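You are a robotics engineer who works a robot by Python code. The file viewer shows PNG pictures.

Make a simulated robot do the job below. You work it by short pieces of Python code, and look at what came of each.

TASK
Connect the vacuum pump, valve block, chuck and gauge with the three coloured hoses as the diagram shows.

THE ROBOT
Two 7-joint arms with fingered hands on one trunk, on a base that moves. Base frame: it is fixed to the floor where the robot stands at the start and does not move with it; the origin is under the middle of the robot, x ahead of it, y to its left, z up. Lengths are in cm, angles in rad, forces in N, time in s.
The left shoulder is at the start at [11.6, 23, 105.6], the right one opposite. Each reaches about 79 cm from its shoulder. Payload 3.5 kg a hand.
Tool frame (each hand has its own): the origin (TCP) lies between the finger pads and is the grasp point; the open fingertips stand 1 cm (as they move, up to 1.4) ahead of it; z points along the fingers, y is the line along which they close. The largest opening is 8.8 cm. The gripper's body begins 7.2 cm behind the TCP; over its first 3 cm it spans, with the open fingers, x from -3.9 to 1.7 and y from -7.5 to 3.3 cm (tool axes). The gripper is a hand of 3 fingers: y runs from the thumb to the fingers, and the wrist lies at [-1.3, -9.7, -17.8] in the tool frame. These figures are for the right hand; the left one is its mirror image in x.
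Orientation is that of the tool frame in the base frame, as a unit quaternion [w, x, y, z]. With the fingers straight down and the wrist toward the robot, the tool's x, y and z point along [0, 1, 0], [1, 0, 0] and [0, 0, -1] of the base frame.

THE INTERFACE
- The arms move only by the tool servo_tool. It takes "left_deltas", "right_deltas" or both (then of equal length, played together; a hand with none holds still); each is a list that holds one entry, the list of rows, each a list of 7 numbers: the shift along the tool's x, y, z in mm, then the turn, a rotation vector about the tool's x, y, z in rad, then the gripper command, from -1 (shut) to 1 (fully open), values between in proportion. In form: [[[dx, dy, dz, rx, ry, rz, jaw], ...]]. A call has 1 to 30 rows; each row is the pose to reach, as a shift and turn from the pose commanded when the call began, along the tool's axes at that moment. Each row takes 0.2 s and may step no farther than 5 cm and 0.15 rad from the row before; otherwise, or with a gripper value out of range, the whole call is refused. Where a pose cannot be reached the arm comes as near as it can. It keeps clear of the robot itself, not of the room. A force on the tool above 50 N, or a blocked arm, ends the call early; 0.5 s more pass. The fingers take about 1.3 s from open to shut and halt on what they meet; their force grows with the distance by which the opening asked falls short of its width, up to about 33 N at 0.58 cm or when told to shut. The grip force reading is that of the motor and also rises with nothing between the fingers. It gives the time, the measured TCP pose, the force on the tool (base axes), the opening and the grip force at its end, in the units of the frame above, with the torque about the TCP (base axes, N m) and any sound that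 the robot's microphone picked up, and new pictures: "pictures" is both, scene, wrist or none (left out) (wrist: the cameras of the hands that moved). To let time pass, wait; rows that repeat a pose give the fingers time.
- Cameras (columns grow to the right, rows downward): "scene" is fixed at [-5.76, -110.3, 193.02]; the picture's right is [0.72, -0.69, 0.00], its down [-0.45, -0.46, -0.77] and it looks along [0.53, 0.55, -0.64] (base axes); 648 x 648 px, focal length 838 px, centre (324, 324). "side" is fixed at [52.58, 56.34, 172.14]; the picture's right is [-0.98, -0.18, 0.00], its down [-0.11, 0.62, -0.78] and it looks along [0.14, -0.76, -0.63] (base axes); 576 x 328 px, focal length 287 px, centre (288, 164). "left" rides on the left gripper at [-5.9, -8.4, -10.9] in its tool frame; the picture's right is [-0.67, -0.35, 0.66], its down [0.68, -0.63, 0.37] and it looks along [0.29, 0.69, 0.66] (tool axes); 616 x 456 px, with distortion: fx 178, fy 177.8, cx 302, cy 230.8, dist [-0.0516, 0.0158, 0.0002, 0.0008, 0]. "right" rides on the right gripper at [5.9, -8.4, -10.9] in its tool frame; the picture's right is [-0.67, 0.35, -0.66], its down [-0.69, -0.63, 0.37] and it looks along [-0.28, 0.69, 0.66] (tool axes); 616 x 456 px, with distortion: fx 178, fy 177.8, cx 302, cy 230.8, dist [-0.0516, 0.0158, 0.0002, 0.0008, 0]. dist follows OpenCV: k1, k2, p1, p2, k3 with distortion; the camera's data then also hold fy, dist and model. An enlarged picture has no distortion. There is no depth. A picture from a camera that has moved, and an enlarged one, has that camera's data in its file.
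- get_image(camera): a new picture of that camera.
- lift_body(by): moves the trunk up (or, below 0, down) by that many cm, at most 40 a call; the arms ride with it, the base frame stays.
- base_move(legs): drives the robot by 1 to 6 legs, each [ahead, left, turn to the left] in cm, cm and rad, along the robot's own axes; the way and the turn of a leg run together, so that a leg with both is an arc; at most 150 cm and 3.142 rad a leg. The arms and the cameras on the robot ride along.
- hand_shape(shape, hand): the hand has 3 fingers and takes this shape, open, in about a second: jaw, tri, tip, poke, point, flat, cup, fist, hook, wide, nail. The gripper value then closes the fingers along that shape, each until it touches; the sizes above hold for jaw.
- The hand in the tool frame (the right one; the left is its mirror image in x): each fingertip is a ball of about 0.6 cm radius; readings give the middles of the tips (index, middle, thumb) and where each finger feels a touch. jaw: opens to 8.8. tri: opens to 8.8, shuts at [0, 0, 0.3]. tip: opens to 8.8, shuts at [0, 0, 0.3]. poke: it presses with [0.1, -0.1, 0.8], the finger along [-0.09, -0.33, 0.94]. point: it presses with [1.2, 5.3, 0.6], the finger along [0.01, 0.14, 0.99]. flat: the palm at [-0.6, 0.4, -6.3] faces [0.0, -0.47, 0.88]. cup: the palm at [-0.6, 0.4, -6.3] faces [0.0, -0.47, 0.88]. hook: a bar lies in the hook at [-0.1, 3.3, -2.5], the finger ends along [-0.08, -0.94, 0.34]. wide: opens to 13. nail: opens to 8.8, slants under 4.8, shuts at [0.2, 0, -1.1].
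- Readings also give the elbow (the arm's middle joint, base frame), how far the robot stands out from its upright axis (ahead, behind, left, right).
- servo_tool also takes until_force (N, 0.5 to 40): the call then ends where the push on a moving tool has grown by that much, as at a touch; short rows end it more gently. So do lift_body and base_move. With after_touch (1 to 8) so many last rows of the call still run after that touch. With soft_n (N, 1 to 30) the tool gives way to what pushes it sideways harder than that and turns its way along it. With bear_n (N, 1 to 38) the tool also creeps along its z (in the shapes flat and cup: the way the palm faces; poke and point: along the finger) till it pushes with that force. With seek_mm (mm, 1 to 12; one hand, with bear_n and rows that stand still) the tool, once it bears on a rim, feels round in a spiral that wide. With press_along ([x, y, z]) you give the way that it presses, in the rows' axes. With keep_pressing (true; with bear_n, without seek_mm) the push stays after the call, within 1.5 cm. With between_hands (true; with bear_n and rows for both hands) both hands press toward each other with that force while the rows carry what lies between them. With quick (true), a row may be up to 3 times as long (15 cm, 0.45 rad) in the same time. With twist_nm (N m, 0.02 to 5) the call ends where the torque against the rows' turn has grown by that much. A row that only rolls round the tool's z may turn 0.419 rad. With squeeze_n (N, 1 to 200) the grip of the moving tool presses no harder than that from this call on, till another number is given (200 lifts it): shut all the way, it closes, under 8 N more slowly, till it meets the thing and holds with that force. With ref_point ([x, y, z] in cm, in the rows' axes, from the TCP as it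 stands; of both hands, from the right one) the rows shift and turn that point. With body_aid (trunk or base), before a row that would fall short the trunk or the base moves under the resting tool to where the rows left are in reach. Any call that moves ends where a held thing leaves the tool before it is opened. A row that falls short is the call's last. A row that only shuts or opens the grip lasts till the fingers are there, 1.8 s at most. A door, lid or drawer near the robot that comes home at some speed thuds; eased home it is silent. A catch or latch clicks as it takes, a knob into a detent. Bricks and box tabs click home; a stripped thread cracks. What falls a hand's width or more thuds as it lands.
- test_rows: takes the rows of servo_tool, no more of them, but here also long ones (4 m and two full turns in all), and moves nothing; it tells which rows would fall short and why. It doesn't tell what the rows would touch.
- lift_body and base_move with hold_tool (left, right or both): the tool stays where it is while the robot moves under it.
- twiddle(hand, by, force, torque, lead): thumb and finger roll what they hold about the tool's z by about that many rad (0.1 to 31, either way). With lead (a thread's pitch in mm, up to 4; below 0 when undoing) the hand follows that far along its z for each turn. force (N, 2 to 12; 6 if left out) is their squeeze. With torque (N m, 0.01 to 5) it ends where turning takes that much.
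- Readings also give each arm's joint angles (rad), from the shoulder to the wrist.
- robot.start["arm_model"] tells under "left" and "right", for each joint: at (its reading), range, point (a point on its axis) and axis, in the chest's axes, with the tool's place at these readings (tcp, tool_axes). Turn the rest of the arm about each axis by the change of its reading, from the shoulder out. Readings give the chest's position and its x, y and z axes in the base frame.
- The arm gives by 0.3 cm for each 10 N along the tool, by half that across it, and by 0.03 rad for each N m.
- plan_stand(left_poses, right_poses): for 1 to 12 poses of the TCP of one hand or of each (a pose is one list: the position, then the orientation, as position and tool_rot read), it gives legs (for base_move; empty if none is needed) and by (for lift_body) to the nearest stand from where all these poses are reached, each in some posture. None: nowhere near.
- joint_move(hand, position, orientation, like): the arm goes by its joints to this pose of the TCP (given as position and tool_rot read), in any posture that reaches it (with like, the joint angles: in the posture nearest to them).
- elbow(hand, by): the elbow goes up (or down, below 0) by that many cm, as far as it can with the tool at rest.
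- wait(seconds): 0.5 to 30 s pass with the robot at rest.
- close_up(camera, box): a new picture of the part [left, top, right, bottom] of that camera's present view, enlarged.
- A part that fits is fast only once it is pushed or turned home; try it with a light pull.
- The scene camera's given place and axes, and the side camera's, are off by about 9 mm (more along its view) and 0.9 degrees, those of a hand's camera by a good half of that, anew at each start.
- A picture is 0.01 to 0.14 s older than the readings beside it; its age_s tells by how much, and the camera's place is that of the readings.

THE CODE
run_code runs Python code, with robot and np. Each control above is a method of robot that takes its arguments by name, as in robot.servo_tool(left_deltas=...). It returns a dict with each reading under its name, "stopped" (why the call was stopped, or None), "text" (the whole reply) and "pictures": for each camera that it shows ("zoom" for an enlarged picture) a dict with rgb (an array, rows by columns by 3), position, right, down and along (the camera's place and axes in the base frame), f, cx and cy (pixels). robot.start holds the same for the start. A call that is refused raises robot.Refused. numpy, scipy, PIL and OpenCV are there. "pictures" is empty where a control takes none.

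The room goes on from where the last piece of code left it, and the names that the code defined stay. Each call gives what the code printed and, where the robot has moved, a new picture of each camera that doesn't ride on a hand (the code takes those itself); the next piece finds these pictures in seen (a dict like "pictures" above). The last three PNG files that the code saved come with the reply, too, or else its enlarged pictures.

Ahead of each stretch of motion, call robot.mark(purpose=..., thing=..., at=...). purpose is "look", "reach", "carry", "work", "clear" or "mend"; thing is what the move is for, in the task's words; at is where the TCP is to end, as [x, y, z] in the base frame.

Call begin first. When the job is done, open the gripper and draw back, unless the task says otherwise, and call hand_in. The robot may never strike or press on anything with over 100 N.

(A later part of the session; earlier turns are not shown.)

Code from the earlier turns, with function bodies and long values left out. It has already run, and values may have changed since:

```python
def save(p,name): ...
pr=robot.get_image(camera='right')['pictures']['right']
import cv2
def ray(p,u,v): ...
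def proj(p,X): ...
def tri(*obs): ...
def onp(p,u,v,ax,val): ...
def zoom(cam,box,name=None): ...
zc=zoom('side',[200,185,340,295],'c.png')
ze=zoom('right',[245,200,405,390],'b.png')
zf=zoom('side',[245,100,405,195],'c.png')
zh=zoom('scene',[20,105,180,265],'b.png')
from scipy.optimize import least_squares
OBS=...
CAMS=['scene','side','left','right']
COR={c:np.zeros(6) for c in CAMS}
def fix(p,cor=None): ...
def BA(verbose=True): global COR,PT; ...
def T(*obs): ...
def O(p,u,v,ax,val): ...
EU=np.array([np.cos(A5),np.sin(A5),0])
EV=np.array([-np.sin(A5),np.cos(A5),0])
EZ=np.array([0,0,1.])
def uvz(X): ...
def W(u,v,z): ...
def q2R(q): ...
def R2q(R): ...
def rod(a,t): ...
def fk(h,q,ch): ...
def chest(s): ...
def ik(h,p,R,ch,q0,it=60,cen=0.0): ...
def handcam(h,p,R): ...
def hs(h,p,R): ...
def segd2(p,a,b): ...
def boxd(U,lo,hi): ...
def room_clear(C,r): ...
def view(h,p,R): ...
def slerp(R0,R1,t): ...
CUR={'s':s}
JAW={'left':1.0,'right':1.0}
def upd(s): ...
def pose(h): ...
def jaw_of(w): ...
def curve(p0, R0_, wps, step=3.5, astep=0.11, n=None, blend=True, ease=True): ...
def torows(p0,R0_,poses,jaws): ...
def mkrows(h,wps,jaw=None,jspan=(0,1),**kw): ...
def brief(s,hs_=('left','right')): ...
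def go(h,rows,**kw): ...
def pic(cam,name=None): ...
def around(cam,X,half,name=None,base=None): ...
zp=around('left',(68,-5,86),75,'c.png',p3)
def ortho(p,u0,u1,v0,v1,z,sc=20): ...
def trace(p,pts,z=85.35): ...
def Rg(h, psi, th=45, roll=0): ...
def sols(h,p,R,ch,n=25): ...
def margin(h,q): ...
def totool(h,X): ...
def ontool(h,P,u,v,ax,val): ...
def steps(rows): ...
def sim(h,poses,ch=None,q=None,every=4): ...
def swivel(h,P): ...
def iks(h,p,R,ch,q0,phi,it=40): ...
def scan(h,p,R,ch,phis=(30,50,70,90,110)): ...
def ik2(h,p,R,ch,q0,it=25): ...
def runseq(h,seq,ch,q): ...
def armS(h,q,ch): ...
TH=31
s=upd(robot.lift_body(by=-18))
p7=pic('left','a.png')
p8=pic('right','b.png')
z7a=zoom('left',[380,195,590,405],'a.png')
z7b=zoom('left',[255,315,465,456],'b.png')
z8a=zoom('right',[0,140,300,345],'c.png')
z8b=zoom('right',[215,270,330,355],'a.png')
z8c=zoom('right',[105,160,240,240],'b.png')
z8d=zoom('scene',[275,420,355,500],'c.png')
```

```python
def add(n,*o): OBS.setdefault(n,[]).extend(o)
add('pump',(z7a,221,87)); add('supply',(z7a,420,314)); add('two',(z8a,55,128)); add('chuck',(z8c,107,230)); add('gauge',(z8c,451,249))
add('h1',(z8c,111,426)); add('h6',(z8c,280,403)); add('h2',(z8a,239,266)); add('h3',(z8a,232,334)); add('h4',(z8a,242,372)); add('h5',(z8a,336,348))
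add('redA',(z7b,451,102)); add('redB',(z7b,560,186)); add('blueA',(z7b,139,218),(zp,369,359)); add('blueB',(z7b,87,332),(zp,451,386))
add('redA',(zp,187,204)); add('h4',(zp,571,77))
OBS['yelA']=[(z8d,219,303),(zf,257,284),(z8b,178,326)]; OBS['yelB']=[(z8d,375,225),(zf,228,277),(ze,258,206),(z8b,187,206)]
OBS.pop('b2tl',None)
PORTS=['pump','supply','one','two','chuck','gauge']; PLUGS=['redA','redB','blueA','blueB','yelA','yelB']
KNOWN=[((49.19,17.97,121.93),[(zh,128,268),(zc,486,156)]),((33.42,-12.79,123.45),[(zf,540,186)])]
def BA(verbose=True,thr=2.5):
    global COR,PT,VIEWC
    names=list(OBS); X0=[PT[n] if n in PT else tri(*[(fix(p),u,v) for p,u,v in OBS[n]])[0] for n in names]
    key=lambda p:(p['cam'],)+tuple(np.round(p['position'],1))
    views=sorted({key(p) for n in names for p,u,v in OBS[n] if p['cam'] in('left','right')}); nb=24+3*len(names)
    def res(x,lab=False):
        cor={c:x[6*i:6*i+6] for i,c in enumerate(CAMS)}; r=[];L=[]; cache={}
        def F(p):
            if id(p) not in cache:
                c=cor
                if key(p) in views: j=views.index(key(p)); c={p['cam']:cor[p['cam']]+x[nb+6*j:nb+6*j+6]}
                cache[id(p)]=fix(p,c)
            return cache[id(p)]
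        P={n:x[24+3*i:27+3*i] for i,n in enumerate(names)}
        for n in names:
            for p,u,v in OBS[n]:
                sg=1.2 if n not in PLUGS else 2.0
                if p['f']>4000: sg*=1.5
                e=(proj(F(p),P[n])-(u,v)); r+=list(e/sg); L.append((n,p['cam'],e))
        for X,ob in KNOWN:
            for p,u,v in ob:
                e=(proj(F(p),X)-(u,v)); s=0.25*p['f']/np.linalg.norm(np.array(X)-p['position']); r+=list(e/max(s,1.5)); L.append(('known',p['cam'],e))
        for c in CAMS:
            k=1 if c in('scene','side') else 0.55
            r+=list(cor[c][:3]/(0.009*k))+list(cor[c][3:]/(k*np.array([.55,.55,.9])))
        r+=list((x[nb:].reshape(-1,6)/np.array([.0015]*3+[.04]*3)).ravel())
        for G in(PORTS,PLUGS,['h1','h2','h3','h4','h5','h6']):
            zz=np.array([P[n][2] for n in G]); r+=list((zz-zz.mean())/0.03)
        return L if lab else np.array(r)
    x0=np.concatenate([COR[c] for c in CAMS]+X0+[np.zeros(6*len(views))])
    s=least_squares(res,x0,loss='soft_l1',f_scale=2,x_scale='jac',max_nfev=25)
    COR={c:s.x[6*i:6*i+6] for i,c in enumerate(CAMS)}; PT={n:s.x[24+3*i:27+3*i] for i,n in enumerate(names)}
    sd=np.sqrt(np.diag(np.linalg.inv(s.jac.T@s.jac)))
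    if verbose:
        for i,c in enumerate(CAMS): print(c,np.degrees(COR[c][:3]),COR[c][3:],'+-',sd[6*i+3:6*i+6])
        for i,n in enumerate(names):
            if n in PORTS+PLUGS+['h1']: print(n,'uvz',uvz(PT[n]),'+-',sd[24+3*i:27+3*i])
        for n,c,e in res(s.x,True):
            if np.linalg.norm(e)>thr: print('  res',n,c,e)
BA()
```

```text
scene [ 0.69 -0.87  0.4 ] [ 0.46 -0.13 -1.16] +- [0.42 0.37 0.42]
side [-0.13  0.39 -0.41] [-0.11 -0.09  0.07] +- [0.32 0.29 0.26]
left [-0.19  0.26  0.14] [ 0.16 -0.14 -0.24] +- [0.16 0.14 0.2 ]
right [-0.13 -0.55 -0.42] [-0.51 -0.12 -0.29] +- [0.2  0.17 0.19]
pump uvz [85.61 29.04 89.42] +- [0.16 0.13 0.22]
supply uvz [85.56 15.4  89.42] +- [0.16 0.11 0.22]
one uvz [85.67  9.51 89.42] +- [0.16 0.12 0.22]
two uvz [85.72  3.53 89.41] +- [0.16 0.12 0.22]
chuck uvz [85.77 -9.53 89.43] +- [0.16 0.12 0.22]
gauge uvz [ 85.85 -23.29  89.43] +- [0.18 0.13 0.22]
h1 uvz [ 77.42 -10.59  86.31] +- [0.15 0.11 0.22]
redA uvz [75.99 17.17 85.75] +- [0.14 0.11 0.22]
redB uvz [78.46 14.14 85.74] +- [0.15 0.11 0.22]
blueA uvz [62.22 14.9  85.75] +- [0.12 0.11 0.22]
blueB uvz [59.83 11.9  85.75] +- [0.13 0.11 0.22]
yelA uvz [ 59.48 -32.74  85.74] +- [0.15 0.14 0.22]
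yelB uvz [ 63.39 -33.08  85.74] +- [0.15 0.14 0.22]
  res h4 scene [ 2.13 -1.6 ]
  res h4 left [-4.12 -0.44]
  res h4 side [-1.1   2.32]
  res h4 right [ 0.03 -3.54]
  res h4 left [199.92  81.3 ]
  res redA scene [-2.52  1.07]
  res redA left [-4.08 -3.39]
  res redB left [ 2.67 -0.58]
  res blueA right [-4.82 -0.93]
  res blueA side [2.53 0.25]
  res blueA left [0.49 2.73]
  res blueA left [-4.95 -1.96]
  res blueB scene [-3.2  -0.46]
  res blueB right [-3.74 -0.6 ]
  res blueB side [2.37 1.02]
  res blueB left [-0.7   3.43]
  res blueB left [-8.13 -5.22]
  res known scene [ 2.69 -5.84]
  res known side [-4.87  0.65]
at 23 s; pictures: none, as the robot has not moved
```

```python
OBS['h4']=[o for o in OBS['h4'] if o[0] is not zp]
print([ (n,proj(fix(zp),PT[n])) for n in('h1','h2','h3')])
add('h2',(zp,571,77))
BA()
zc0=PT['yelB'][2]
for n,(a,b) in dict(yelB=((126,208),(250,201)),yelA=((112,329),(246,321))).items():
    A_=uvz(O(z8b,*a,2,zc0)); B_=uvz(O(z8b,*b,2,zc0)); print(n,A_,B_,np.linalg.norm(A_-B_),np.degrees(np.arctan2(*(A_-B_)[[1,0]])))
print('barrel',uvz(O(z8b,151,207,2,zc0)),uvz(O(z8b,224,204,2,zc0)),uvz(O(z8b,187,185.5,2,zc0)),uvz(O(z8b,187,226.5,2,zc0)))
```

```text
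[('h1', array([511.84,  39.08])), ('h2', array([564.13,  75.39])), ('h3', array([699.38, 137.78]))]
scene [ 0.82 -0.65  0.45] [-0.09  0.18 -1.02] +- [0.39 0.36 0.4 ]
side [-0.08  0.5  -0.14] [-0.27 -0.14  0.01] +- [0.32 0.29 0.25]
left [-0.18 -0.2  -0.05] [ 0.56 -0.16 -0.47] +- [0.16 0.14 0.19]
right [-0.15 -0.45 -0.27] [-0.47 -0.14 -0.36] +- [0.19 0.17 0.19]
pump uvz [85.77 28.93 89.57] +- [0.16 0.13 0.22]
supply uvz [85.73 15.34 89.57] +- [0.15 0.1  0.22]
one uvz [85.79  9.37 89.57] +- [0.15 0.11 0.22]
two uvz [85.81  3.39 89.57] +- [0.15 0.11 0.22]
chuck uvz [85.82 -9.65 89.58] +- [0.16 0.11 0.22]
gauge uvz [ 85.85 -23.38  89.58] +- [0.17 0.13 0.22]
h1 uvz [ 77.45 -10.7   86.51] +- [0.14 0.11 0.22]
redA uvz [76.28 17.12 85.8 ] +- [0.13 0.1  0.22]
redB uvz [78.71 14.08 85.8 ] +- [0.14 0.1  0.22]
blueA uvz [62.57 14.84 85.8 ] +- [0.11 0.1  0.22]
blueB uvz [60.17 11.81 85.8 ] +- [0.11 0.1  0.22]
yelA uvz [ 59.49 -32.73  85.8 ] +- [0.14 0.14 0.22]
yelB uvz [ 63.4  -33.08  85.8 ] +- [0.15 0.14 0.22]
  res h3 right [ 1.6  -1.94]
  res blueA right [-2.97 -1.32]
  res known scene [-0.55 -5.04]
  res known side [-3.45  1.19]
yelB [ 63.61 -30.95  85.8 ] [ 63.3  -35.43  85.8 ] 4.488329017516173 86.02772301790802
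yelA [ 59.75 -30.57  85.8 ] [ 59.3  -35.11  85.8 ] 4.562475382245155 84.2367066899003
barrel [ 63.54 -31.82  85.8 ] [ 63.32 -34.46  85.8 ] [ 64.14 -33.11  85.8 ] [ 62.7 -33.1  85.8]
at 23 s; pictures: none, as the robot has not moved
```

```python
def lean(R,deg,toward):
    # turn R so that the flange axis points down, the wrist leaning by deg toward a table-frame heading
    fa=R@np.array([0,.6,.8]); t=np.radians(deg); w=np.cos(np.radians(toward))*EU+np.sin(np.radians(toward))*EV
    g=-(w*np.sin(t)+EZ*np.cos(t)); ax=np.cross(fa,g); return rod(ax/np.linalg.norm(ax),np.arccos(np.clip(fa@g,-1,1)))@R
PU=85.8-1.4
def Ppos(n): return W(PU,uvz(PT[n])[1],89.57)
c0=chest(CUR['s'])
for dx,dy in((-4,0),(-5,2)):
    chx=(c0[0]+[dx,dy,0],c0[1]); print('shift',dx,dy)
    seqR=[('now',*pose('right')),('yelB',PT['yelB'],Rg('right',86,TH)),('mid',W(72,-28,95),Rg('right',35,TH,25)),('gauge',Ppos('gauge'),Rg('right',0,TH,10)),('mid',W(70,-8,95),Rg('right',50,TH,25)),('blueA',PT['blueA'],Rg('right',140,TH)),('mid',W(70,8,95),Rg('right',60,TH,25)),('two',Ppos('two'),Rg('right',0,TH,22)),('mid',W(70,8,95),Rg('right',60,TH,25)),('blueB',PT['blueB'],Rg('right',140,TH)),('mid',W(70,2,95),Rg('right',60,TH,25)),('chuck',Ppos('chuck'),Rg('right',0,TH,20)),('mid',W(72,-22,95),Rg('right',35,TH,25)),('yelA',PT['yelA'],Rg('right',84,TH)),('mid',W(70,-15,95),Rg('right',35,TH,25)),('one',Ppos('one'),Rg('right',0,TH,22))]
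    runseq('right',seqR,chx,CUR['s']['right_joint angles'])
    Rp=Rg('left',28,TH)
    seqL=[('now',*pose('left')),('redA',PT['redA'],Rp),('hold',W(56,28,91),lean(Rp,35,80)),('pump',Ppos('pump'),Rg('left',0,TH,-15)),('redB',PT['redB'],Rp),('supply',Ppos('supply'),Rg('left',0,TH,-15))]
    runseq('left',seqL,chx,CUR['s']['left_joint angles'])
```

```text
shift -4 0
   now [ 1.88  2.39 -1.62  2.41 -1.95  1.28 -2.19] 0.0 el [ 21. -52. 125.]
   yelB [ 2.2   2.2  -2.55  2.21 -2.78  0.07 -1.59] m 0.02 e 0.979 cl 16.2 dj 0.30 el [ 27. -54. 123.]
   mid [ 0.73  1.71 -0.9   2.25 -2.38  1.08 -1.09] m 0.02 e 0.938 cl 10.6 dj 1.12 el [ 38. -54. 122.]
   gauge [ 1.74  0.96 -2.08  1.74 -2.5   1.44 -0.31] m 0.13 e 0.000 cl 3.0 dj 0.27 el [ 58. -39. 124.]
   mid [ 1.87  1.15 -2.01  2.32 -2.55  1.06 -0.5 ] m 0.20 e 0.000 cl 4.0 dj 0.10 el [ 55. -43. 129.]
   blueA [ 1.29  0.56 -1.53  1.77 -2.3   0.57 -2.2 ] m 0.05 e 0.000 cl 9.9 dj 0.15 el [ 60. -32. 109.]
   mid [ 1.88  0.67 -1.83  2.01 -2.39  1.1  -0.56] m 0.14 e 0.000 cl 7.7 dj 0.15 el [ 61. -30. 127.]
   two [ 1.81  0.34 -1.94  1.29 -2.16  1.45 -0.2 ] m 0.48 e 0.000 cl 2.4 dj 0.12 el [ 62. -21. 122.]
   mid [ 2.01  0.63 -1.97  2.01 -2.33  0.96 -0.43] m 0.51 e 0.000 cl 3.0 dj 0.12 el [ 61. -28. 130.]
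   blueB [ 1.22  0.66 -1.51  1.93 -2.44  0.62 -2.14] m 0.09 e 0.000 cl 7.9 dj 0.19 el [ 59. -35. 108.]
   mid [ 1.75  0.89 -1.75  2.15 -2.49  1.17 -0.69] m 0.10 e 0.000 cl 9.5 dj 0.14 el [ 60. -37. 125.]
   chuck [ 1.79  0.69 -2.02  1.62 -2.3   1.38 -0.16] m 0.37 e 0.000 cl 2.1 dj 0.11 el [ 62. -31. 124.]
   mid [ 1.77  1.56 -2.02  2.32 -2.52  1.01 -0.67] m 0.20 e 0.000 cl 3.4 dj 0.18 el [ 45. -51. 127.]
   yelA [-0.75  1.44  0.11  2.2  -2.3   0.25 -2.17] m 0.02 e 0.152 cl 12.6 dj 0.83 el [ 23. -54. 116.]
   mid [ 1.08  1.34 -1.14  2.4  -2.74  1.59 -0.88] m 0.02 e 0.032 cl 12.6 dj 0.31 el [ 48. -50. 117.]
   one [ 1.78  0.14 -1.89  1.03 -2.15  1.52 -0.32] m 0.12 e 0.000 cl 3.1 dj 0.27 el [ 61. -16. 119.]
   now [ 2.12  0.7  -2.02  2.16  2.19 -1.99 -1.95] 0.0 el [ 59.  27. 134.]
   redA [ 1.66  0.29 -1.93  1.29  2.1  -2.07 -2.05] m 0.47 e 0.000 cl 7.7 dj 0.18 el [ 62.  19. 117.]
   hold [ 0.08  1.   -0.04  2.17  2.28 -1.98 -2.81] m 0.05 e 0.000 cl 7.7 dj 0.54 el [ 33.  48. 101.]
   pump [ 1.27  0.87 -1.33  1.56  1.31 -1.72 -2.95] m 0.05 e 0.000 cl 4.3 dj 0.28 el [ 58.  38. 113.]
   redB [ 1.54  0.19 -1.71  1.06  2.03 -2.29 -2.06] m 0.26 e 0.000 cl 5.5 dj 0.20 el [ 61.  17. 113.]
   supply [ 1.48  0.54 -1.51  1.42  1.48 -1.82 -2.69] m 0.32 e 0.000 cl 4.5 dj 0.12 el [ 62.  28. 115.]
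shift -5 2
   now [ 1.87  2.37 -1.63  2.33 -1.93  1.25 -2.25] 0.0 el [ 21. -50. 126.]
   yelB [ 2.22  2.12 -2.55  2.11 -2.32 -0.03 -1.95] m 0.02 e 0.810 cl 15.0 dj 0.41 el [ 28. -52. 124.]
   mid [ 0.82  1.74 -1.01  2.19 -2.3   1.   -1.13] m 0.02 e 0.954 cl 10.6 dj 1.21 el [ 37. -52. 123.]
   gauge [ 1.71  1.   -2.06  1.69 -2.5   1.4  -0.36] m 0.16 e 0.000 cl 3.5 dj 0.25 el [ 57. -38. 124.]
   mid [ 1.84  1.22 -1.99  2.29 -2.52  1.02 -0.59] m 0.22 e 0.000 cl 4.2 dj 0.10 el [ 53. -42. 128.]
   blueA [ 1.31  0.62 -1.56  1.78 -2.22  0.51 -2.25] m 0.11 e 0.000 cl 10.7 dj 0.15 el [ 59. -31. 110.]
   mid [ 1.82  0.74 -1.79  2.02 -2.41  1.12 -0.65] m 0.18 e 0.000 cl 9.4 dj 0.14 el [ 60. -30. 126.]
   two [ 1.79  0.38 -1.94  1.3  -2.18  1.43 -0.23] m 0.46 e 0.000 cl 2.6 dj 0.12 el [ 62. -20. 122.]
   mid [ 1.98  0.69 -1.97  2.01 -2.33  0.94 -0.48] m 0.50 e 0.000 cl 3.3 dj 0.12 el [ 59. -28. 130.]
   blueB [ 1.25  0.72 -1.55  1.93 -2.36  0.55 -2.17] m 0.13 e 0.000 cl 9.6 dj 0.18 el [ 58. -34. 110.]
   mid [ 1.66  0.96 -1.68  2.14 -2.49  1.19 -0.81] m 0.15 e 0.000 cl 10.1 dj 0.13 el [ 58. -37. 123.]
   chuck [ 1.77  0.73 -2.01  1.6  -2.31  1.35 -0.2 ] m 0.36 e 0.000 cl 2.4 dj 0.11 el [ 60. -31. 124.]
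   mid [ 1.75  1.6  -2.01  2.26 -2.45  0.96 -0.75] m 0.25 e 0.000 cl 3.6 dj 0.19 el [ 43. -49. 127.]
   yelA [-0.76  1.57  0.08  2.12 -2.31  0.1  -2.  ] m 0.02 e 0.244 cl 12.6 dj 0.80 el [ 24. -53. 119.]
   mid [ 0.95  1.37 -1.    2.36 -2.71  1.57 -0.98] m 0.07 e 0.000 cl 12.6 dj 0.29 el [ 45. -49. 116.]
   one [ 1.77  0.19 -1.89  1.05 -2.16  1.5  -0.33] m 0.13 e 0.000 cl 3.2 dj 0.28 el [ 61. -15. 119.]
   now [ 2.13  0.63 -2.    2.08  2.22 -1.98 -1.98] 0.0 el [ 58.  27. 133.]
   redA [ 1.66  0.21 -1.93  1.17  2.12 -2.08 -2.1 ] m 0.55 e 0.000 cl 8.1 dj 0.20 el [ 61.  19. 116.]
   hold [ 0.17  1.09 -0.19  2.17  2.22 -1.8  -2.85] m 0.07 e 0.000 cl 8.1 dj 0.48 el [ 35.  51. 103.]
   pump [ 1.3   0.8  -1.34  1.49  1.32 -1.73 -2.94] m 0.06 e 0.000 cl 4.3 dj 0.29 el [ 58.  38. 113.]
   redB [ 1.52  0.09 -1.67  0.89  1.99 -2.3  -2.14] m 0.25 e 0.000 cl 5.5 dj 0.19 el [ 60.  16. 112.]
   supply [ 1.5   0.47 -1.51  1.32  1.49 -1.8  -2.72] m 0.28 e 0.000 cl 4.5 dj 0.12 el [ 61.  27. 115.]
at 23 s; pictures: none, as the robot has not moved
```

```python
def tseq(h,seq,shift=(0,0,0),show=True):
    p0,R0_=pose(h); rows=torows(p0,R0_,[(p-np.array(shift),R) for n,p,R in seq],[JAW[h]]*len(seq))
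    try: t=robot.test_rows(**{h+'_deltas':[rows]})['text']
    except robot.Refused as e: t='REFUSED '+str(e)
    t=' | '.join(l for l in t.split('\n') if 'fingertips' not in l)
    if show: print('  ',h,[n for n,_,_ in seq],'->',t[:330])
    return t
up=lambda p,d: p+EZ*d
for sh in((-4,0,0),(-6,2,0),(-8,-4,0),(-8,-9,0)):
    print('shift',sh)
    tseq('right',[('pre',up(PT['yelB'],7),Rg('right',86,TH)),('yelB',PT['yelB'],Rg('right',86,TH)),('mid',W(72,-28,95),Rg('right',35,TH,15)),('gauge',Ppos('gauge'),Rg('right',0,TH,8)),('mid',W(72,-28,95),Rg('right',35,TH,15)),('yelA',PT['yelA'],Rg('right',84,TH)),('mid',W(70,-15,95),Rg('right',35,TH,25)),('one',Ppos('one'),Rg('right',0,TH,22))],sh)
    tseq('right',[('mid',W(70,-8,98),Rg('right',70,TH,15)),('blueA',PT['blueA'],Rg('right',140,TH)),('mid',W(70,8,95),Rg('right',60,TH,25)),('two',Ppos('two'),Rg('right',0,TH,22)),('mid',W(70,8,95),Rg('right',60,TH,25)),('blueB',PT['blueB'],Rg('right',140,TH)),('mid',W(70,2,95),Rg('right',60,TH,25)),('chuck',Ppos('chuck'),Rg('right',0,TH,20))],sh)
    Rp=Rg('left',28,TH)
    tseq('left',[('redA',PT['redA'],Rp),('hold',W(56,28,91),lean(Rp,25,60)),('pump',Ppos('pump'),Rg('left',0,TH,-15)),('redB',PT['redB'],Rp),('supply',Ppos('supply'),Rg('left',0,TH,-15))],sh)
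```

```text
shift (-4, 0, 0)
   right ['pre', 'yelB', 'mid', 'gauge', 'mid', 'yelA', 'mid', 'one'] -> right hand would fall short: row 2, 3 (row 2: joint 3 at its end (1 is at the shoulder); short by 5.0 cm and 0.0 rad; another posture of the arm reaches the last pose; with body_aid the robot looks for a place from which the rows are in reach)
   right ['mid', 'blueA', 'mid', 'two', 'mid', 'blueB', 'mid', 'chuck'] -> right hand would fall short: row 1, 2, 3, 4, 5, 6, 7, 8 (row 1: joint 2, 4 at its end (1 is at the shoulder); short by 31.8 cm and 0.262 rad; another posture of the arm reaches the last pose; with body_aid the robot looks for a place from which the rows are in reach)
   left ['redA', 'hold', 'pump', 'redB', 'supply'] -> every row is in reach
shift (-6, 2, 0)
   right ['pre', 'yelB', 'mid', 'gauge', 'mid', 'yelA', 'mid', 'one'] -> right hand would fall short: row 2, 3, 4, 5, 6, 7 (row 2: joint 3, 7 at its end (1 is at the shoulder); short by 6.0 cm and 0.017 rad; another posture of the arm reaches the last pose; with body_aid the robot looks for a place from which the rows are in reach)
   right ['mid', 'blueA', 'mid', 'two', 'mid', 'blueB', 'mid', 'chuck'] -> right hand would fall short: row 1, 2, 3, 4, 5, 6, 7, 8 (row 1: joint 2, 4 at its end (1 is at the shoulder); short by 30.5 cm and 0.262 rad; another posture of the arm reaches the last pose; with body_aid the robot looks for a place from which the rows are in reach)
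   left ['redA', 'hold', 'pump', 'redB', 'supply'] -> every row is in reach
shift (-8, -4, 0)
   right ['pre', 'yelB', 'mid', 'gauge', 'mid', 'yelA', 'mid', 'one'] -> right hand would fall short: row 2, 7, 8 (row 2: joint 3, 5 at its end (1 is at the shoulder); short by 7.1 cm and 0.0 rad; the last pose is in reach with the trunk moved by -10.0 cm; with body_aid the robot looks for a place from which the rows are in reach)
   right ['mid', 'blueA', 'mid', 'two', 'mid', 'blueB', 'mid', 'chuck'] -> right hand would fall short: row 1, 2, 3, 4, 5, 6, 7, 8 (row 1: joint 2, 4 at its end (1 is at the shoulder); short by 36.2 cm and 0.279 rad; another posture of the arm reaches the last pose; with body_aid the robot looks for a place from which the rows are in reach)
   left ['redA', 'hold', 'pump', 'redB', 'supply'] -> left hand would fall short: row 3 (row 3: joint 7 at its end (1 is at the shoulder); short by 6.8 cm and 0.262 rad; another posture of the arm reaches the last pose; with body_aid the robot looks for a place from which the rows are in reach)
shift (-8, -9, 0)
   right ['pre', 'yelB', 'mid', 'gauge', 'mid', 'yelA', 'mid', 'one'] -> right hand would fall short: row 1, 3, 4, 5, 6, 7, 8 (row 1: joint 2, 4 at its end (1 is at the shoulder); short by 21.3 cm and 0.489 rad; the last pose is in reach with the trunk moved by -10.0 cm; with body_aid the robot looks for a place from which the rows are in reach)
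   right ['mid', 'blueA', 'mid', 'two', 'mid', 'blueB', 'mid', 'chuck'] -> right hand would fall short: row 1, 2, 3, 4, 5, 6, 7, 8 (row 1: joint 2, 4 at its end (1 is at the shoulder); short by 41.2 cm and 0.279 rad; another posture of the arm reaches the last pose; with body_aid the robot looks for a place from which the rows are in reach)
   left ['redA', 'hold', 'pump', 'redB', 'supply'] -> left hand would fall short: row 3, 4 (row 3: joint 7 at its end (1 is at the shoulder); short by 11.0 cm and 0.454 rad; another posture of the arm reaches the last pose; with body_aid the robot looks for a place from which the rows are in reach)
at 23 s; pictures: scene, side
```

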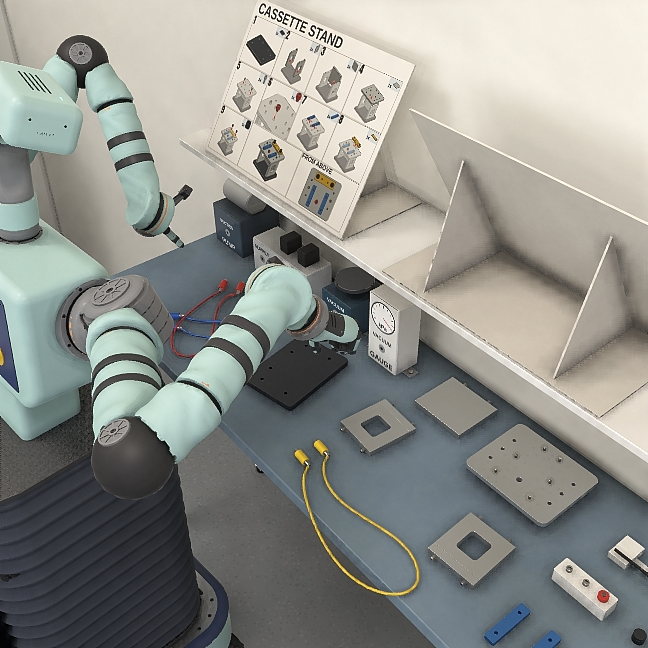

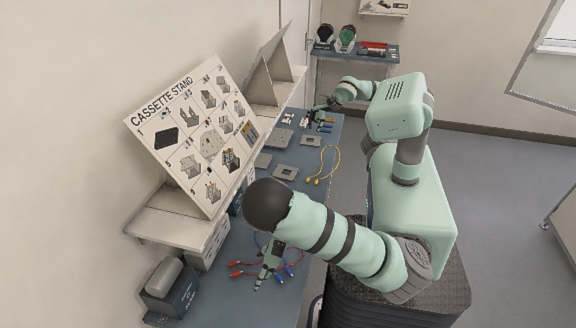

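```python
chx=(c0[0]+[-4.8,.5,0],c0[1]); q0=np.array(CUR['s']['right_joint angles'])
PRE=(PT['yelB']+EZ*6-EV*1.5,Rg('right',86,TH))
for ph in(70,80,90,100):
    qR,e=iks('right',*PRE,chx,[-.5,1.2,.1,2.2,-2,.6,-2.6],np.radians(ph)); print(ph,qR,round(e,3),fk('right',qR,chx)[2][3])
    print('   ',[(uvz(fk('right',q0+(qR-q0)*t,chx)[0]).round(0).tolist()) for t in np.linspace(0,1,9)])
    q,e=ik2('right',PT['yelB'],Rg('right',86,TH),chx,qR); print('   grasp',q,e)
```

```text
70 [-0.42  0.99  0.44  2.13 -2.06  1.09 -3.02] 0.0 [ 20.4  -50.08 103.75]
    [[58.0, -37.0, 111.0], [60.0, -36.0, 111.0], [63.0, -33.0, 110.0], [65.0, -29.0, 106.0], [66.0, -25.0, 103.0], [67.0, -22.0, 100.0], [67.0, -22.0, 98.0], [66.0, -26.0, 95.0], [63.0, -35.0, 92.0]]
   grasp [-0.47  1.26  0.09  2.07 -1.95  0.54 -2.75] 1.2869891184963428e-14
80 [-0.5   1.13  0.4   2.13 -1.95  0.91 -2.93] 0.0 [ 20.45 -51.85 107.65]
    [[58.0, -37.0, 111.0], [60.0, -36.0, 111.0], [63.0, -34.0, 109.0], [65.0, -30.0, 106.0], [66.0, -26.0, 102.0], [66.0, -23.0, 99.0], [66.0, -23.0, 97.0], [66.0, -27.0, 94.0], [63.0, -35.0, 92.0]]
   grasp [-0.48  1.33  0.06  2.07 -1.93  0.47 -2.7 ] 4.279426744457375e-14
90 [-0.58  1.27  0.37  2.12 -1.84  0.72 -2.86] 0.002 [ 21.08 -53.17 111.66]
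    [[58.0, -37.0, 111.0], [60.0, -37.0, 111.0], [63.0, -34.0, 109.0], [65.0, -31.0, 106.0], [66.0, -27.0, 102.0], [66.0, -25.0, 99.0], [66.0, -24.0, 96.0], [65.0, -27.0, 94.0], [63.0, -35.0, 92.0]]
   grasp [-0.48  1.41  0.01  2.07 -1.91  0.37 -2.62] 1.8895730435147973e-13
100 [-0.68  1.41  0.36  2.12 -1.73  0.54 -2.79] 0.0 [ 22.32 -54.02 115.66]
    [[58.0, -37.0, 111.0], [60.0, -37.0, 111.0], [63.0, -35.0, 109.0], [64.0, -32.0, 106.0], [65.0, -28.0, 102.0], [65.0, -26.0, 98.0], [65.0, -25.0, 96.0], [65.0, -28.0, 93.0], [63.0, -35.0, 92.0]]
   grasp [-0.48  1.48 -0.04  2.07 -1.91  0.28 -2.52] 4.529941750139768e-13
at 23 s; pictures: none, as the robot has not moved
```

```python
robot.mark(purpose='reach',thing='yellow hose plug',at=[float(x) for x in PT['yelB']])
s=upd(robot.base_move(legs=[[-4.8,0.5,0]])); print(s['robot x, y, heading'],s['stopped'])
qR,e=iks('right',*PRE,chest(s),[-.5,1.2,.1,2.2,-2,.6,-2.6],np.radians(95))
s=upd(robot.joint_move(hand='right',position=[float(x) for x in PRE[0]],orientation=R2q(PRE[1]),like=[float(x) for x in qR])); brief(s); print(s['right_fingertips'])
p9=pic('right','a.png'); z9=around('right',(PT['yelB']+PT['yelA'])/2,45,'b.png',p9)
print([proj(fix(z9),PT[n]) for n in('yelA','yelB')])
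```

```text
[25.52, -0.43, -0.001] None
t 28.6 stopped None
left [63.44, 16.62, 100.14] uvz [ 61.75  22.09 100.14] F [-0.5, 0.1, 0.1] T [0.0, 0.02, 0.0] open 8.78 grip 0.0 q [2.262, 0.628, -2.086, 2.3, 2.211, -1.847, -1.873] el [57.34, 24.41, 136.23]
right [60.11, -39.9, 91.69] uvz [ 63.36 -34.51  91.69] F [0.2, 0.0, 0.7] T [0.01, -0.04, -0.01] open 2.58 grip 0.0 q [-0.677, 1.337, 0.415, 2.143, -1.77, 0.623, -2.822] el [21.38, -53.41, 114.14]
[[0.02, 1.89, 0.43], [-0.64, -0.31, -4.05], [-0.13, -2.15, 0.24]]
[array([263.84, 318.99]), array([357.66, 147.6 ])]
at 29 s; pictures: scene, side, a.png, b.png
```

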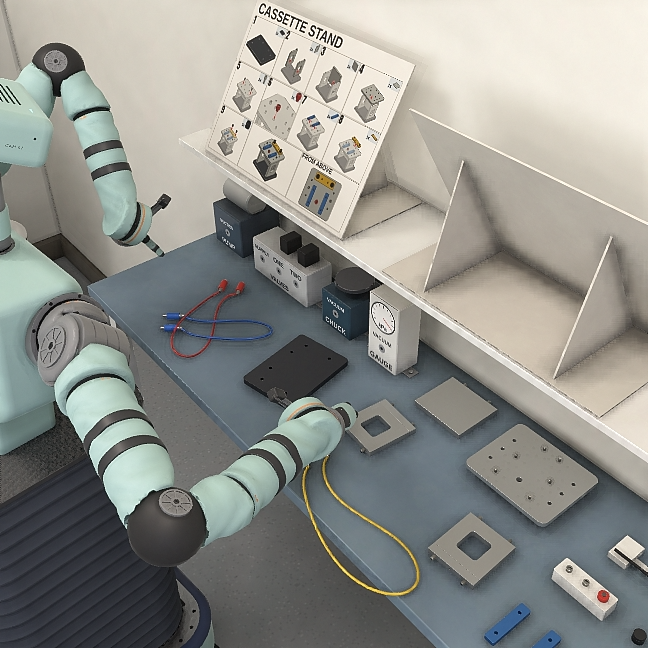

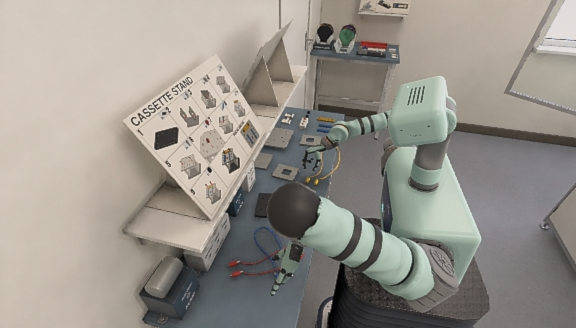

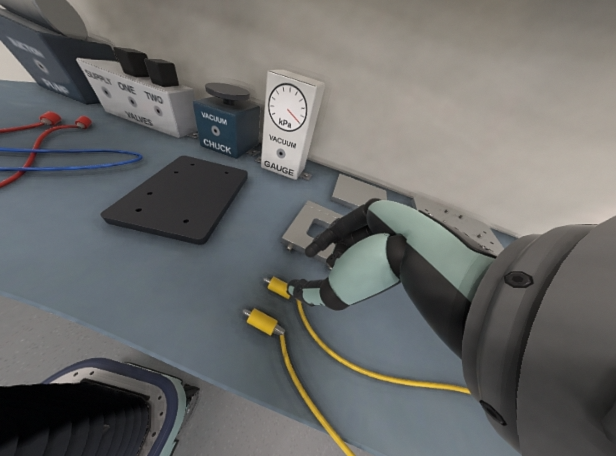

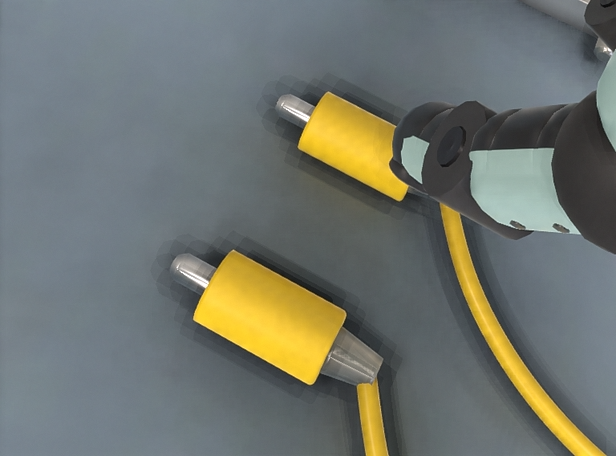

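```python
z9b=zoom('right',[195,100,315,190],'a.png'); z9c=zoom('right',[75,60,190,140],'b.png')
print([(n,proj(fix(z9b),PT[n])) for n in('chuck','gauge')],[(n,proj(fix(z9c),PT[n])) for n in('supply','one','two')])
def dark(p,uv,r=14):
    im=np.array(p['rgb'],float).mean(2); u,v=int(round(uv[0])),int(round(uv[1])); w=im[max(v-r,0):v+r+1,max(u-r,0):u+r+1]
    ws=cv2.GaussianBlur(w,(0,0),1.0); k=np.unravel_index(ws.argmin(),ws.shape); th=(ws.min()+np.median(w))/2
    n,lab=cv2.connectedComponents((w<th).astype(np.uint8)); m=lab==lab[k]; ys,xs=np.nonzero(m)
    return xs.mean()+max(u-r,0)+.5,ys.mean()+max(v-r,0)+.5,m.sum()
for p,ns in((z9b,('chuck','gauge')),(z9c,('supply','one','two'))):
    for n in ns: print(n,dark(p,proj(fix(p),PT[n])))
```

```text
[('chuck', array([112.84, 159.28])), ('gauge', array([436.3 , 276.55]))] [('supply', array([160.37, 185.3 ])), ('one', array([297.38, 234.39])), ('two', array([436.02, 284.63]))]
chuck (np.float64(115.83505154639175), np.float64(159.19072164948454), np.int64(194))
gauge (np.float64(439.8951219512195), np.float64(277.3390243902439), np.int64(205))
supply (np.float64(163.8455497382199), np.float64(183.67277486910996), np.int64(191))
one (np.float64(300.73979591836735), np.float64(233.56632653061223), np.int64(196))
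two (np.float64(439.891959798995), np.float64(284.2638190954774), np.int64(199))
at 29 s; pictures: a.png, b.png
```

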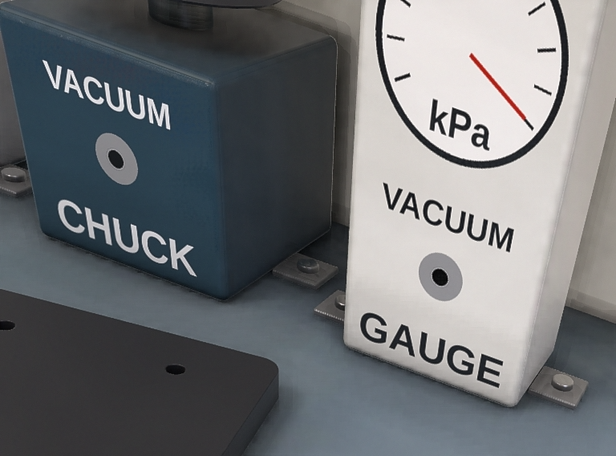

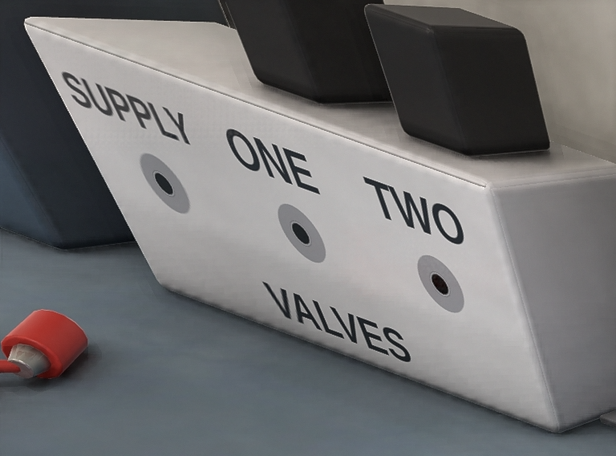

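```python
for p,ns in((z9b,('chuck','gauge')),(z9c,('supply','one','two'))):
    for n in ns: add(n,(p,*dark(p,proj(fix(p),PT[n]))[:2]))
add('h1',(z9b,6,325)); add('h6',(z9b,175,370)); add('yelA',(z9,270,317)); add('yelB',(z9,359,146))
BA()
zc0=PT['yelB'][2]
A_=uvz(O(z9,171,264,2,zc0)); B_=uvz(O(z9,378,371,2,zc0)); print('yelA axis',A_,B_,np.degrees(np.arctan2(*(A_-B_)[[1,0]])))
MID={'right':np.array([-0.05,-0.12,0.3]),'left':np.array([0.05,-0.12,0.3])}
def tcp_for(h,X,R): return X-R@MID[h]
R=Rg('right',86,TH); G=tcp_for('right',PT['yelB'],R); print('grasp tcp',G,uvz(G))
p0,R0_=pose('right')
poses=[(p0+(G+EZ*3-p0)*t,slerp(R0_,R,t)) for t in(.3,.7,1)]+[(G+EZ*d,R) for d in(2,1.2,.7,.4,.2,0,-.15,-.3,-.45)]
rows=torows(p0,R0_,poses,[JAW['right']]*len(poses))
print(robot.test_rows(right_deltas=[rows])['text'])
```

```text
scene [ 0.81 -0.64  0.39] [-0.06  0.16 -1.05] +- [0.37 0.35 0.38]
side [-0.08  0.46 -0.16] [-0.25 -0.11 -0.04] +- [0.31 0.28 0.23]
left [-0.2  -0.23 -0.07] [ 0.6  -0.15 -0.42] +- [0.14 0.13 0.17]
right [-0.15 -0.37 -0.34] [-0.59 -0.18 -0.36] +- [0.14 0.13 0.17]
pump uvz [85.8  28.97 89.52] +- [0.14 0.11 0.17]
supply uvz [85.77 15.37 89.52] +- [0.12 0.09 0.17]
one uvz [85.83  9.41 89.52] +- [0.12 0.1  0.17]
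two uvz [85.85  3.42 89.52] +- [0.12 0.1  0.17]
chuck uvz [85.87 -9.62 89.53] +- [0.12 0.1  0.17]
gauge uvz [ 85.93 -23.35  89.53] +- [0.13 0.12 0.17]
h1 uvz [ 77.54 -10.7   86.44] +- [0.11 0.1  0.17]
redA uvz [76.33 17.16 85.73] +- [0.11 0.1  0.18]
redB uvz [78.76 14.11 85.73] +- [0.12 0.09 0.18]
blueA uvz [62.61 14.86 85.73] +- [0.1  0.1  0.18]
blueB uvz [60.21 11.83 85.73] +- [0.1  0.1  0.18]
yelA uvz [ 59.57 -32.72  85.73] +- [0.11 0.12 0.18]
yelB uvz [ 63.47 -33.03  85.72] +- [0.12 0.12 0.18]
  res h3 right [ 1.61 -1.92]
  res blueA right [-2.83 -1.25]
  res known scene [-0.45 -5.94]
  res known side [-3.32  0.68]
yelA axis [ 59.78 -30.51  85.72] [ 59.46 -35.05  85.72] 86.00665282875656
grasp tcp [ 60.46 -38.56  86.01] [ 63.59 -33.15  86.01]
every row is in reach
right fingertips at the last pose, as now bent (base frame): [[62.4, -38.7, 85.3], [59.8, -41.2, 88.7], [58.4, -38.3, 85.4]]
at 29 s; pictures: scene, side
```

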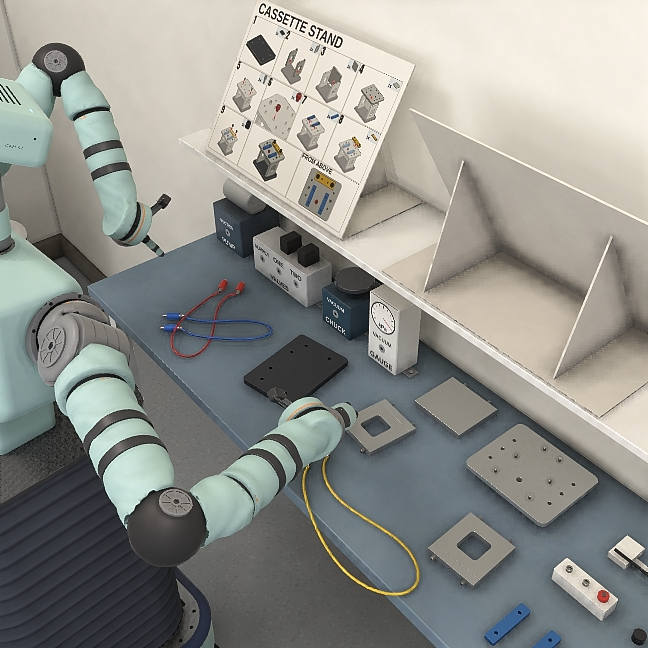

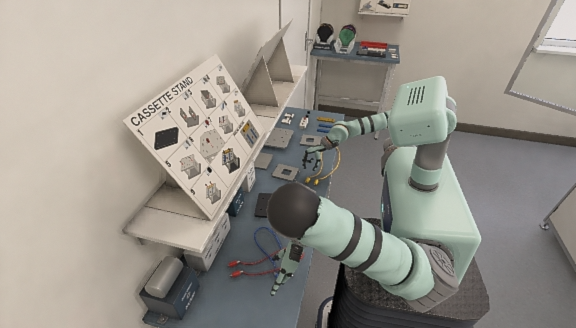

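```python
robot.mark(purpose='reach',thing='yellow hose plug',at=[float(x) for x in G])
s=go('right',rows,until_force=3); print(s['right_fingertips'])
def tips(h):
    p,R=pose(h); return np.array([uvz(p+R@np.array(t)) for t in CUR['s'][h+'_fingertips']])
print(tips('right'))
def handzoom(h,name,half=45):
    p,R=pose(h); b=dict(handcam(h,p,R),rgb=pr['rgb']); return around(h,p+R@np.array([.6 if h=='right' else -.6,0,.6]),half,name,b)
z10=handzoom('right','a.png')
```

```text
t 32.2 stopped stopped in row 11 (right hand): the force on the tool changed by as much as was asked; the commanded pose now lies on the row's line, as far along as the tool got
right [60.53, -38.71, 86.09] uvz [ 63.67 -33.29  86.09] F [-0.3, 0.4, -0.1] T [0.0, 0.0, -0.01] open 2.58 grip 0.0 q [-0.517, 1.299, 0.131, 2.087, -1.92, 0.52, -2.738] el [22.67, -53.19, 110.94]
    right_touch: [-, -, [-0.49, -2.27, 1.02]]
    right joints allow a turn about the tool's z of: [6.283, 0.0]
    stopped in row 11 (right hand): the force on the tool changed by as much as was asked; the commanded pose now lies on the row's line, as far along as the tool got
[[0.02, 1.89, 0.43], [-0.64, -0.31, -4.05], [0.05, -2.03, 0.18]]
[[ 65.57 -33.18  85.73]
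 [ 63.19 -35.89  89.24]
 [ 61.66 -33.01  85.97]]
at 32 s; pictures: scene, side, a.png
```

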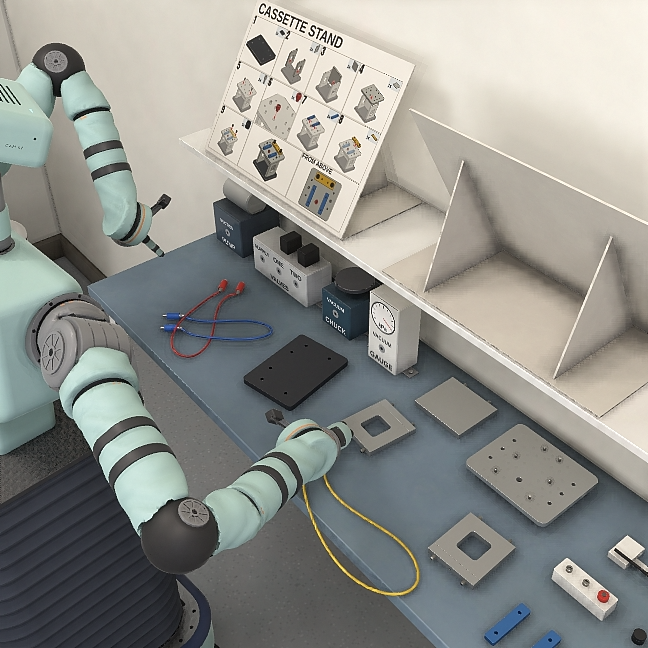

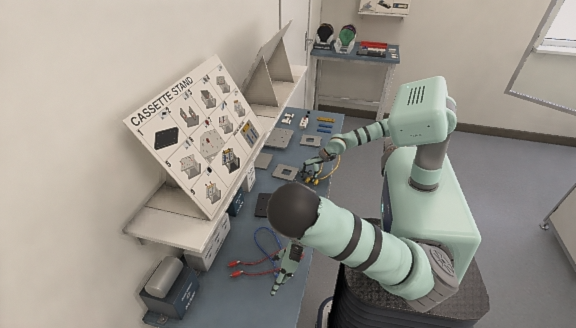

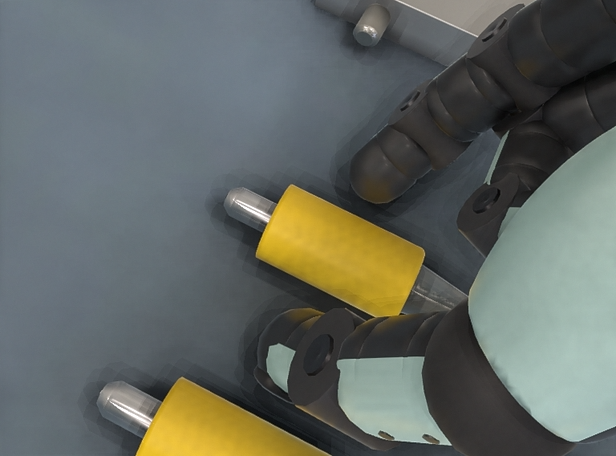

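```python
p0,R0_=pose('right')
d=R0_.T@(EZ*0.03)*10
s=go('right',[[*map(float,d),0,0,0,-1.0]],squeeze_n=25); print(s['right_fingertips']); print(tips('right'))
z11=handzoom('right','a.png')
```

```text
t 33.1 stopped None
right [60.54, -38.7, 86.13] uvz [ 63.68 -33.28  86.13] F [1.6, -1.4, 1.5] T [0.01, -0.02, 0.01] open 0.47 grip 21.9 q [-0.517, 1.297, 0.133, 2.087, -1.92, 0.518, -2.738] el [22.67, -53.19, 110.94]
    right_touch: [[0.07, 0.5, 0.56], -, [-0.01, -0.87, 0.28]]
    right joints allow a turn about the tool's z of: [6.283, 0.0]
[[0.06, 0.98, 0.52], [-0.64, -0.31, -4.05], [-0.03, -1.35, 0.26]]
[[ 64.68 -33.03  85.72]
 [ 63.19 -35.88  89.27]
 [ 62.34 -33.07  85.89]]
at 33 s; pictures: scene, side, a.png
```

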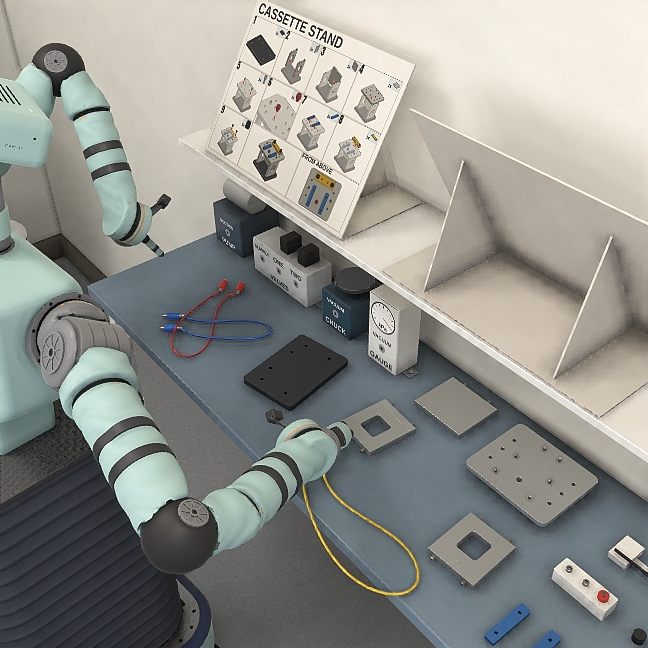

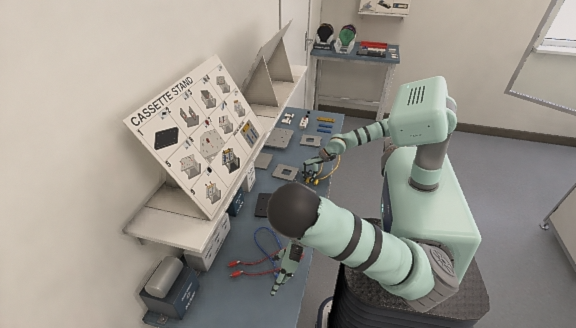

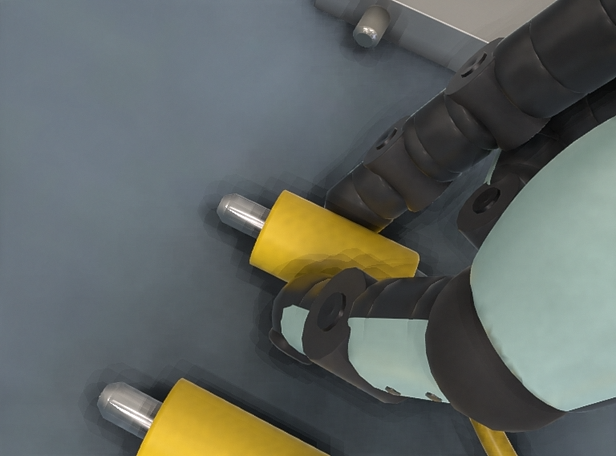

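```python
print('gauge top',uvz(O(z8c,287,45,0,0)) if 0 else '', )
def onface(p,u,v,U=85.88):
    o,d=ray(fix(p),u,v); return uvz(o+d*(U-o@EU)/(d@EU))
print('gauge corners',onface(z8c,288,45),onface(z8c,514,68),onface(z8c,541,297),onface(z8c,383,292))
print('valves',onface(z9c,26,19),onface(z9c,490,188),onface(z9c,558,430),'chuck',onface(z9b,215,85),onface(z9b,225,300),onface(z9b,42,233))
print('pump',onface(z7a,330,98),onface(z7a,254,185),onface(z7a,167,77))
BOX={'gauge':([85.85,-27.2,85],[93,-19.5,101.5]),'chuck':([85.85,-14.3,85],[95,-5,95.5]),'valves':([85.8,-0.1,85],[94,19,94.3]),'knobs':([87.5,1.5,85],[92,11.5,98]),'pump':([85.8,23.4,85],[96,34.5,94.5]),'motor':([87.5,24,85],[95,34,100]),'plate':([63.5,-21.5,85],[81.5,-8.5,86.5])}
HS2=np.array([[0,-1.6,0.2,.75],[0,1.3,0.3,.7],[0.2,-2.4,-2,1.0],[.3,2.5,-1.6,.95],[.6,3.2,-3.5,1],[-1.2,2.9,-2.5,1],[-.9,0.4,-2.5,.9],[0.3,-3.3,-5,1.4],[0,3,-7,2.1],[0,-3.6,-8,2.0],[-1,-1,-9.5,3],[-1.3,-5.5,-12.3,4.2],[-1.3,-9.7,-17.8,4.3],[6.2,-9.2,-11.7,2.3]])
def dev_clear(h,p,R):
    S=HS2.copy()
    if h=='left': S[:,0]*=-1
    C=S[:,:3]@R.T+p; U=uvz(C); o={k:(boxd(U,*b)-S[:,3]) for k,b in BOX.items()}
    o['shelf']=boxd(U,[76.4,-90,114.4],[98,29.2,116])-S[:,3]; o['table']=U[:,2]-85-S[:,3]
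    return {k:(round(float(v.min()),1),int(v.argmin())) for k,v in o.items() if v.min()<4}
HOLD={}
def sgn(h): return 1 if h=='right' else -1
HOLD['right']=(np.array([0.03,-0.19,0.45]),np.array([np.cos(np.radians(TH)),0,np.sin(np.radians(TH))]))
def port_pose(h,n,gap,roll=0):
    # tool pose that puts the held plug on the port's axis, pin tip gap cm before the face
    c,a=HOLD[h]; R=Rg(h,0,TH,roll); aw=R@a; ax=np.cross(aw,EU); sn=np.linalg.norm(ax)
    if sn>1e-6: R=rod(ax/sn,np.arctan2(sn,aw@EU))@R
    return PT[n]-EU*(gap+2.2)-R@c,R
print(dev_clear('right',*port_pose('right','gauge',-0.87,4)))
p0,R0_=pose('right')
wps=[(p0+EZ*4+EU*.5,R0_),(W(72,-29,93),Rg('right',42,TH,12)),(port_pose('right','gauge',4,4)[0]+EZ*.8,Rg('right',6,TH,5)),port_pose('right','gauge',1.5,4)]
rows,poses=mkrows('right',wps,step=2.8,astep=.1); print(len(rows),steps(rows))
for x in poses[::3]: print(uvz(x[0]),dev_clear('right',*x))
print(robot.test_rows(right_deltas=[rows])['text'])
```

```text
gauge top 
gauge corners [ 85.88 -19.62 101.12] [ 85.88 -27.27 101.43] [ 85.88 -27.29  85.67] [ 85.88 -19.51  85.52]
valves [85.88 18.31 93.52] [85.88 -0.28 93.43] [85.88 -0.29 85.43] chuck [ 85.88 -14.17  93.43] [ 85.88 -14.12  85.38] [85.88 -5.46 85.33]
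pump [85.88 23.61 94.73] [85.88 23.55 85.45] [85.88 34.07 85.02]
{'gauge': (0.7, 1), 'plate': (3.7, 0), 'table': (3.8, 1)}
19 (np.float64(1.6543732076324755), 0.09793617350985287)
[ 63.8  -33.28  87.08] {'table': (1.1, 1)}
[ 65.75 -32.42  90.71] {}
[ 68.64 -30.84  91.77] {}
[ 71.56 -29.2   92.71] {}
[ 74.88 -26.91  92.11] {}
[ 78.36 -24.45  91.03] {'plate': (4.0, 0)}
[ 81.97 -23.57  89.88] {'gauge': (3.0, 1), 'plate': (2.7, 0), 'table': (3.8, 1)}
right hand would fall short: row 13 (row 13: joint 5 at its end (1 is at the shoulder); short by 1.3 cm and 0.087 rad; another posture of the arm reaches the last pose; with body_aid the robot looks for a place from which the rows are in reach)
right fingertips at the last pose, as now bent (base frame): [[79.8, -31.5, 89.4], [76.9, -30.2, 93.0], [79.8, -29.2, 89.7]]
at 33 s; pictures: scene, side
```

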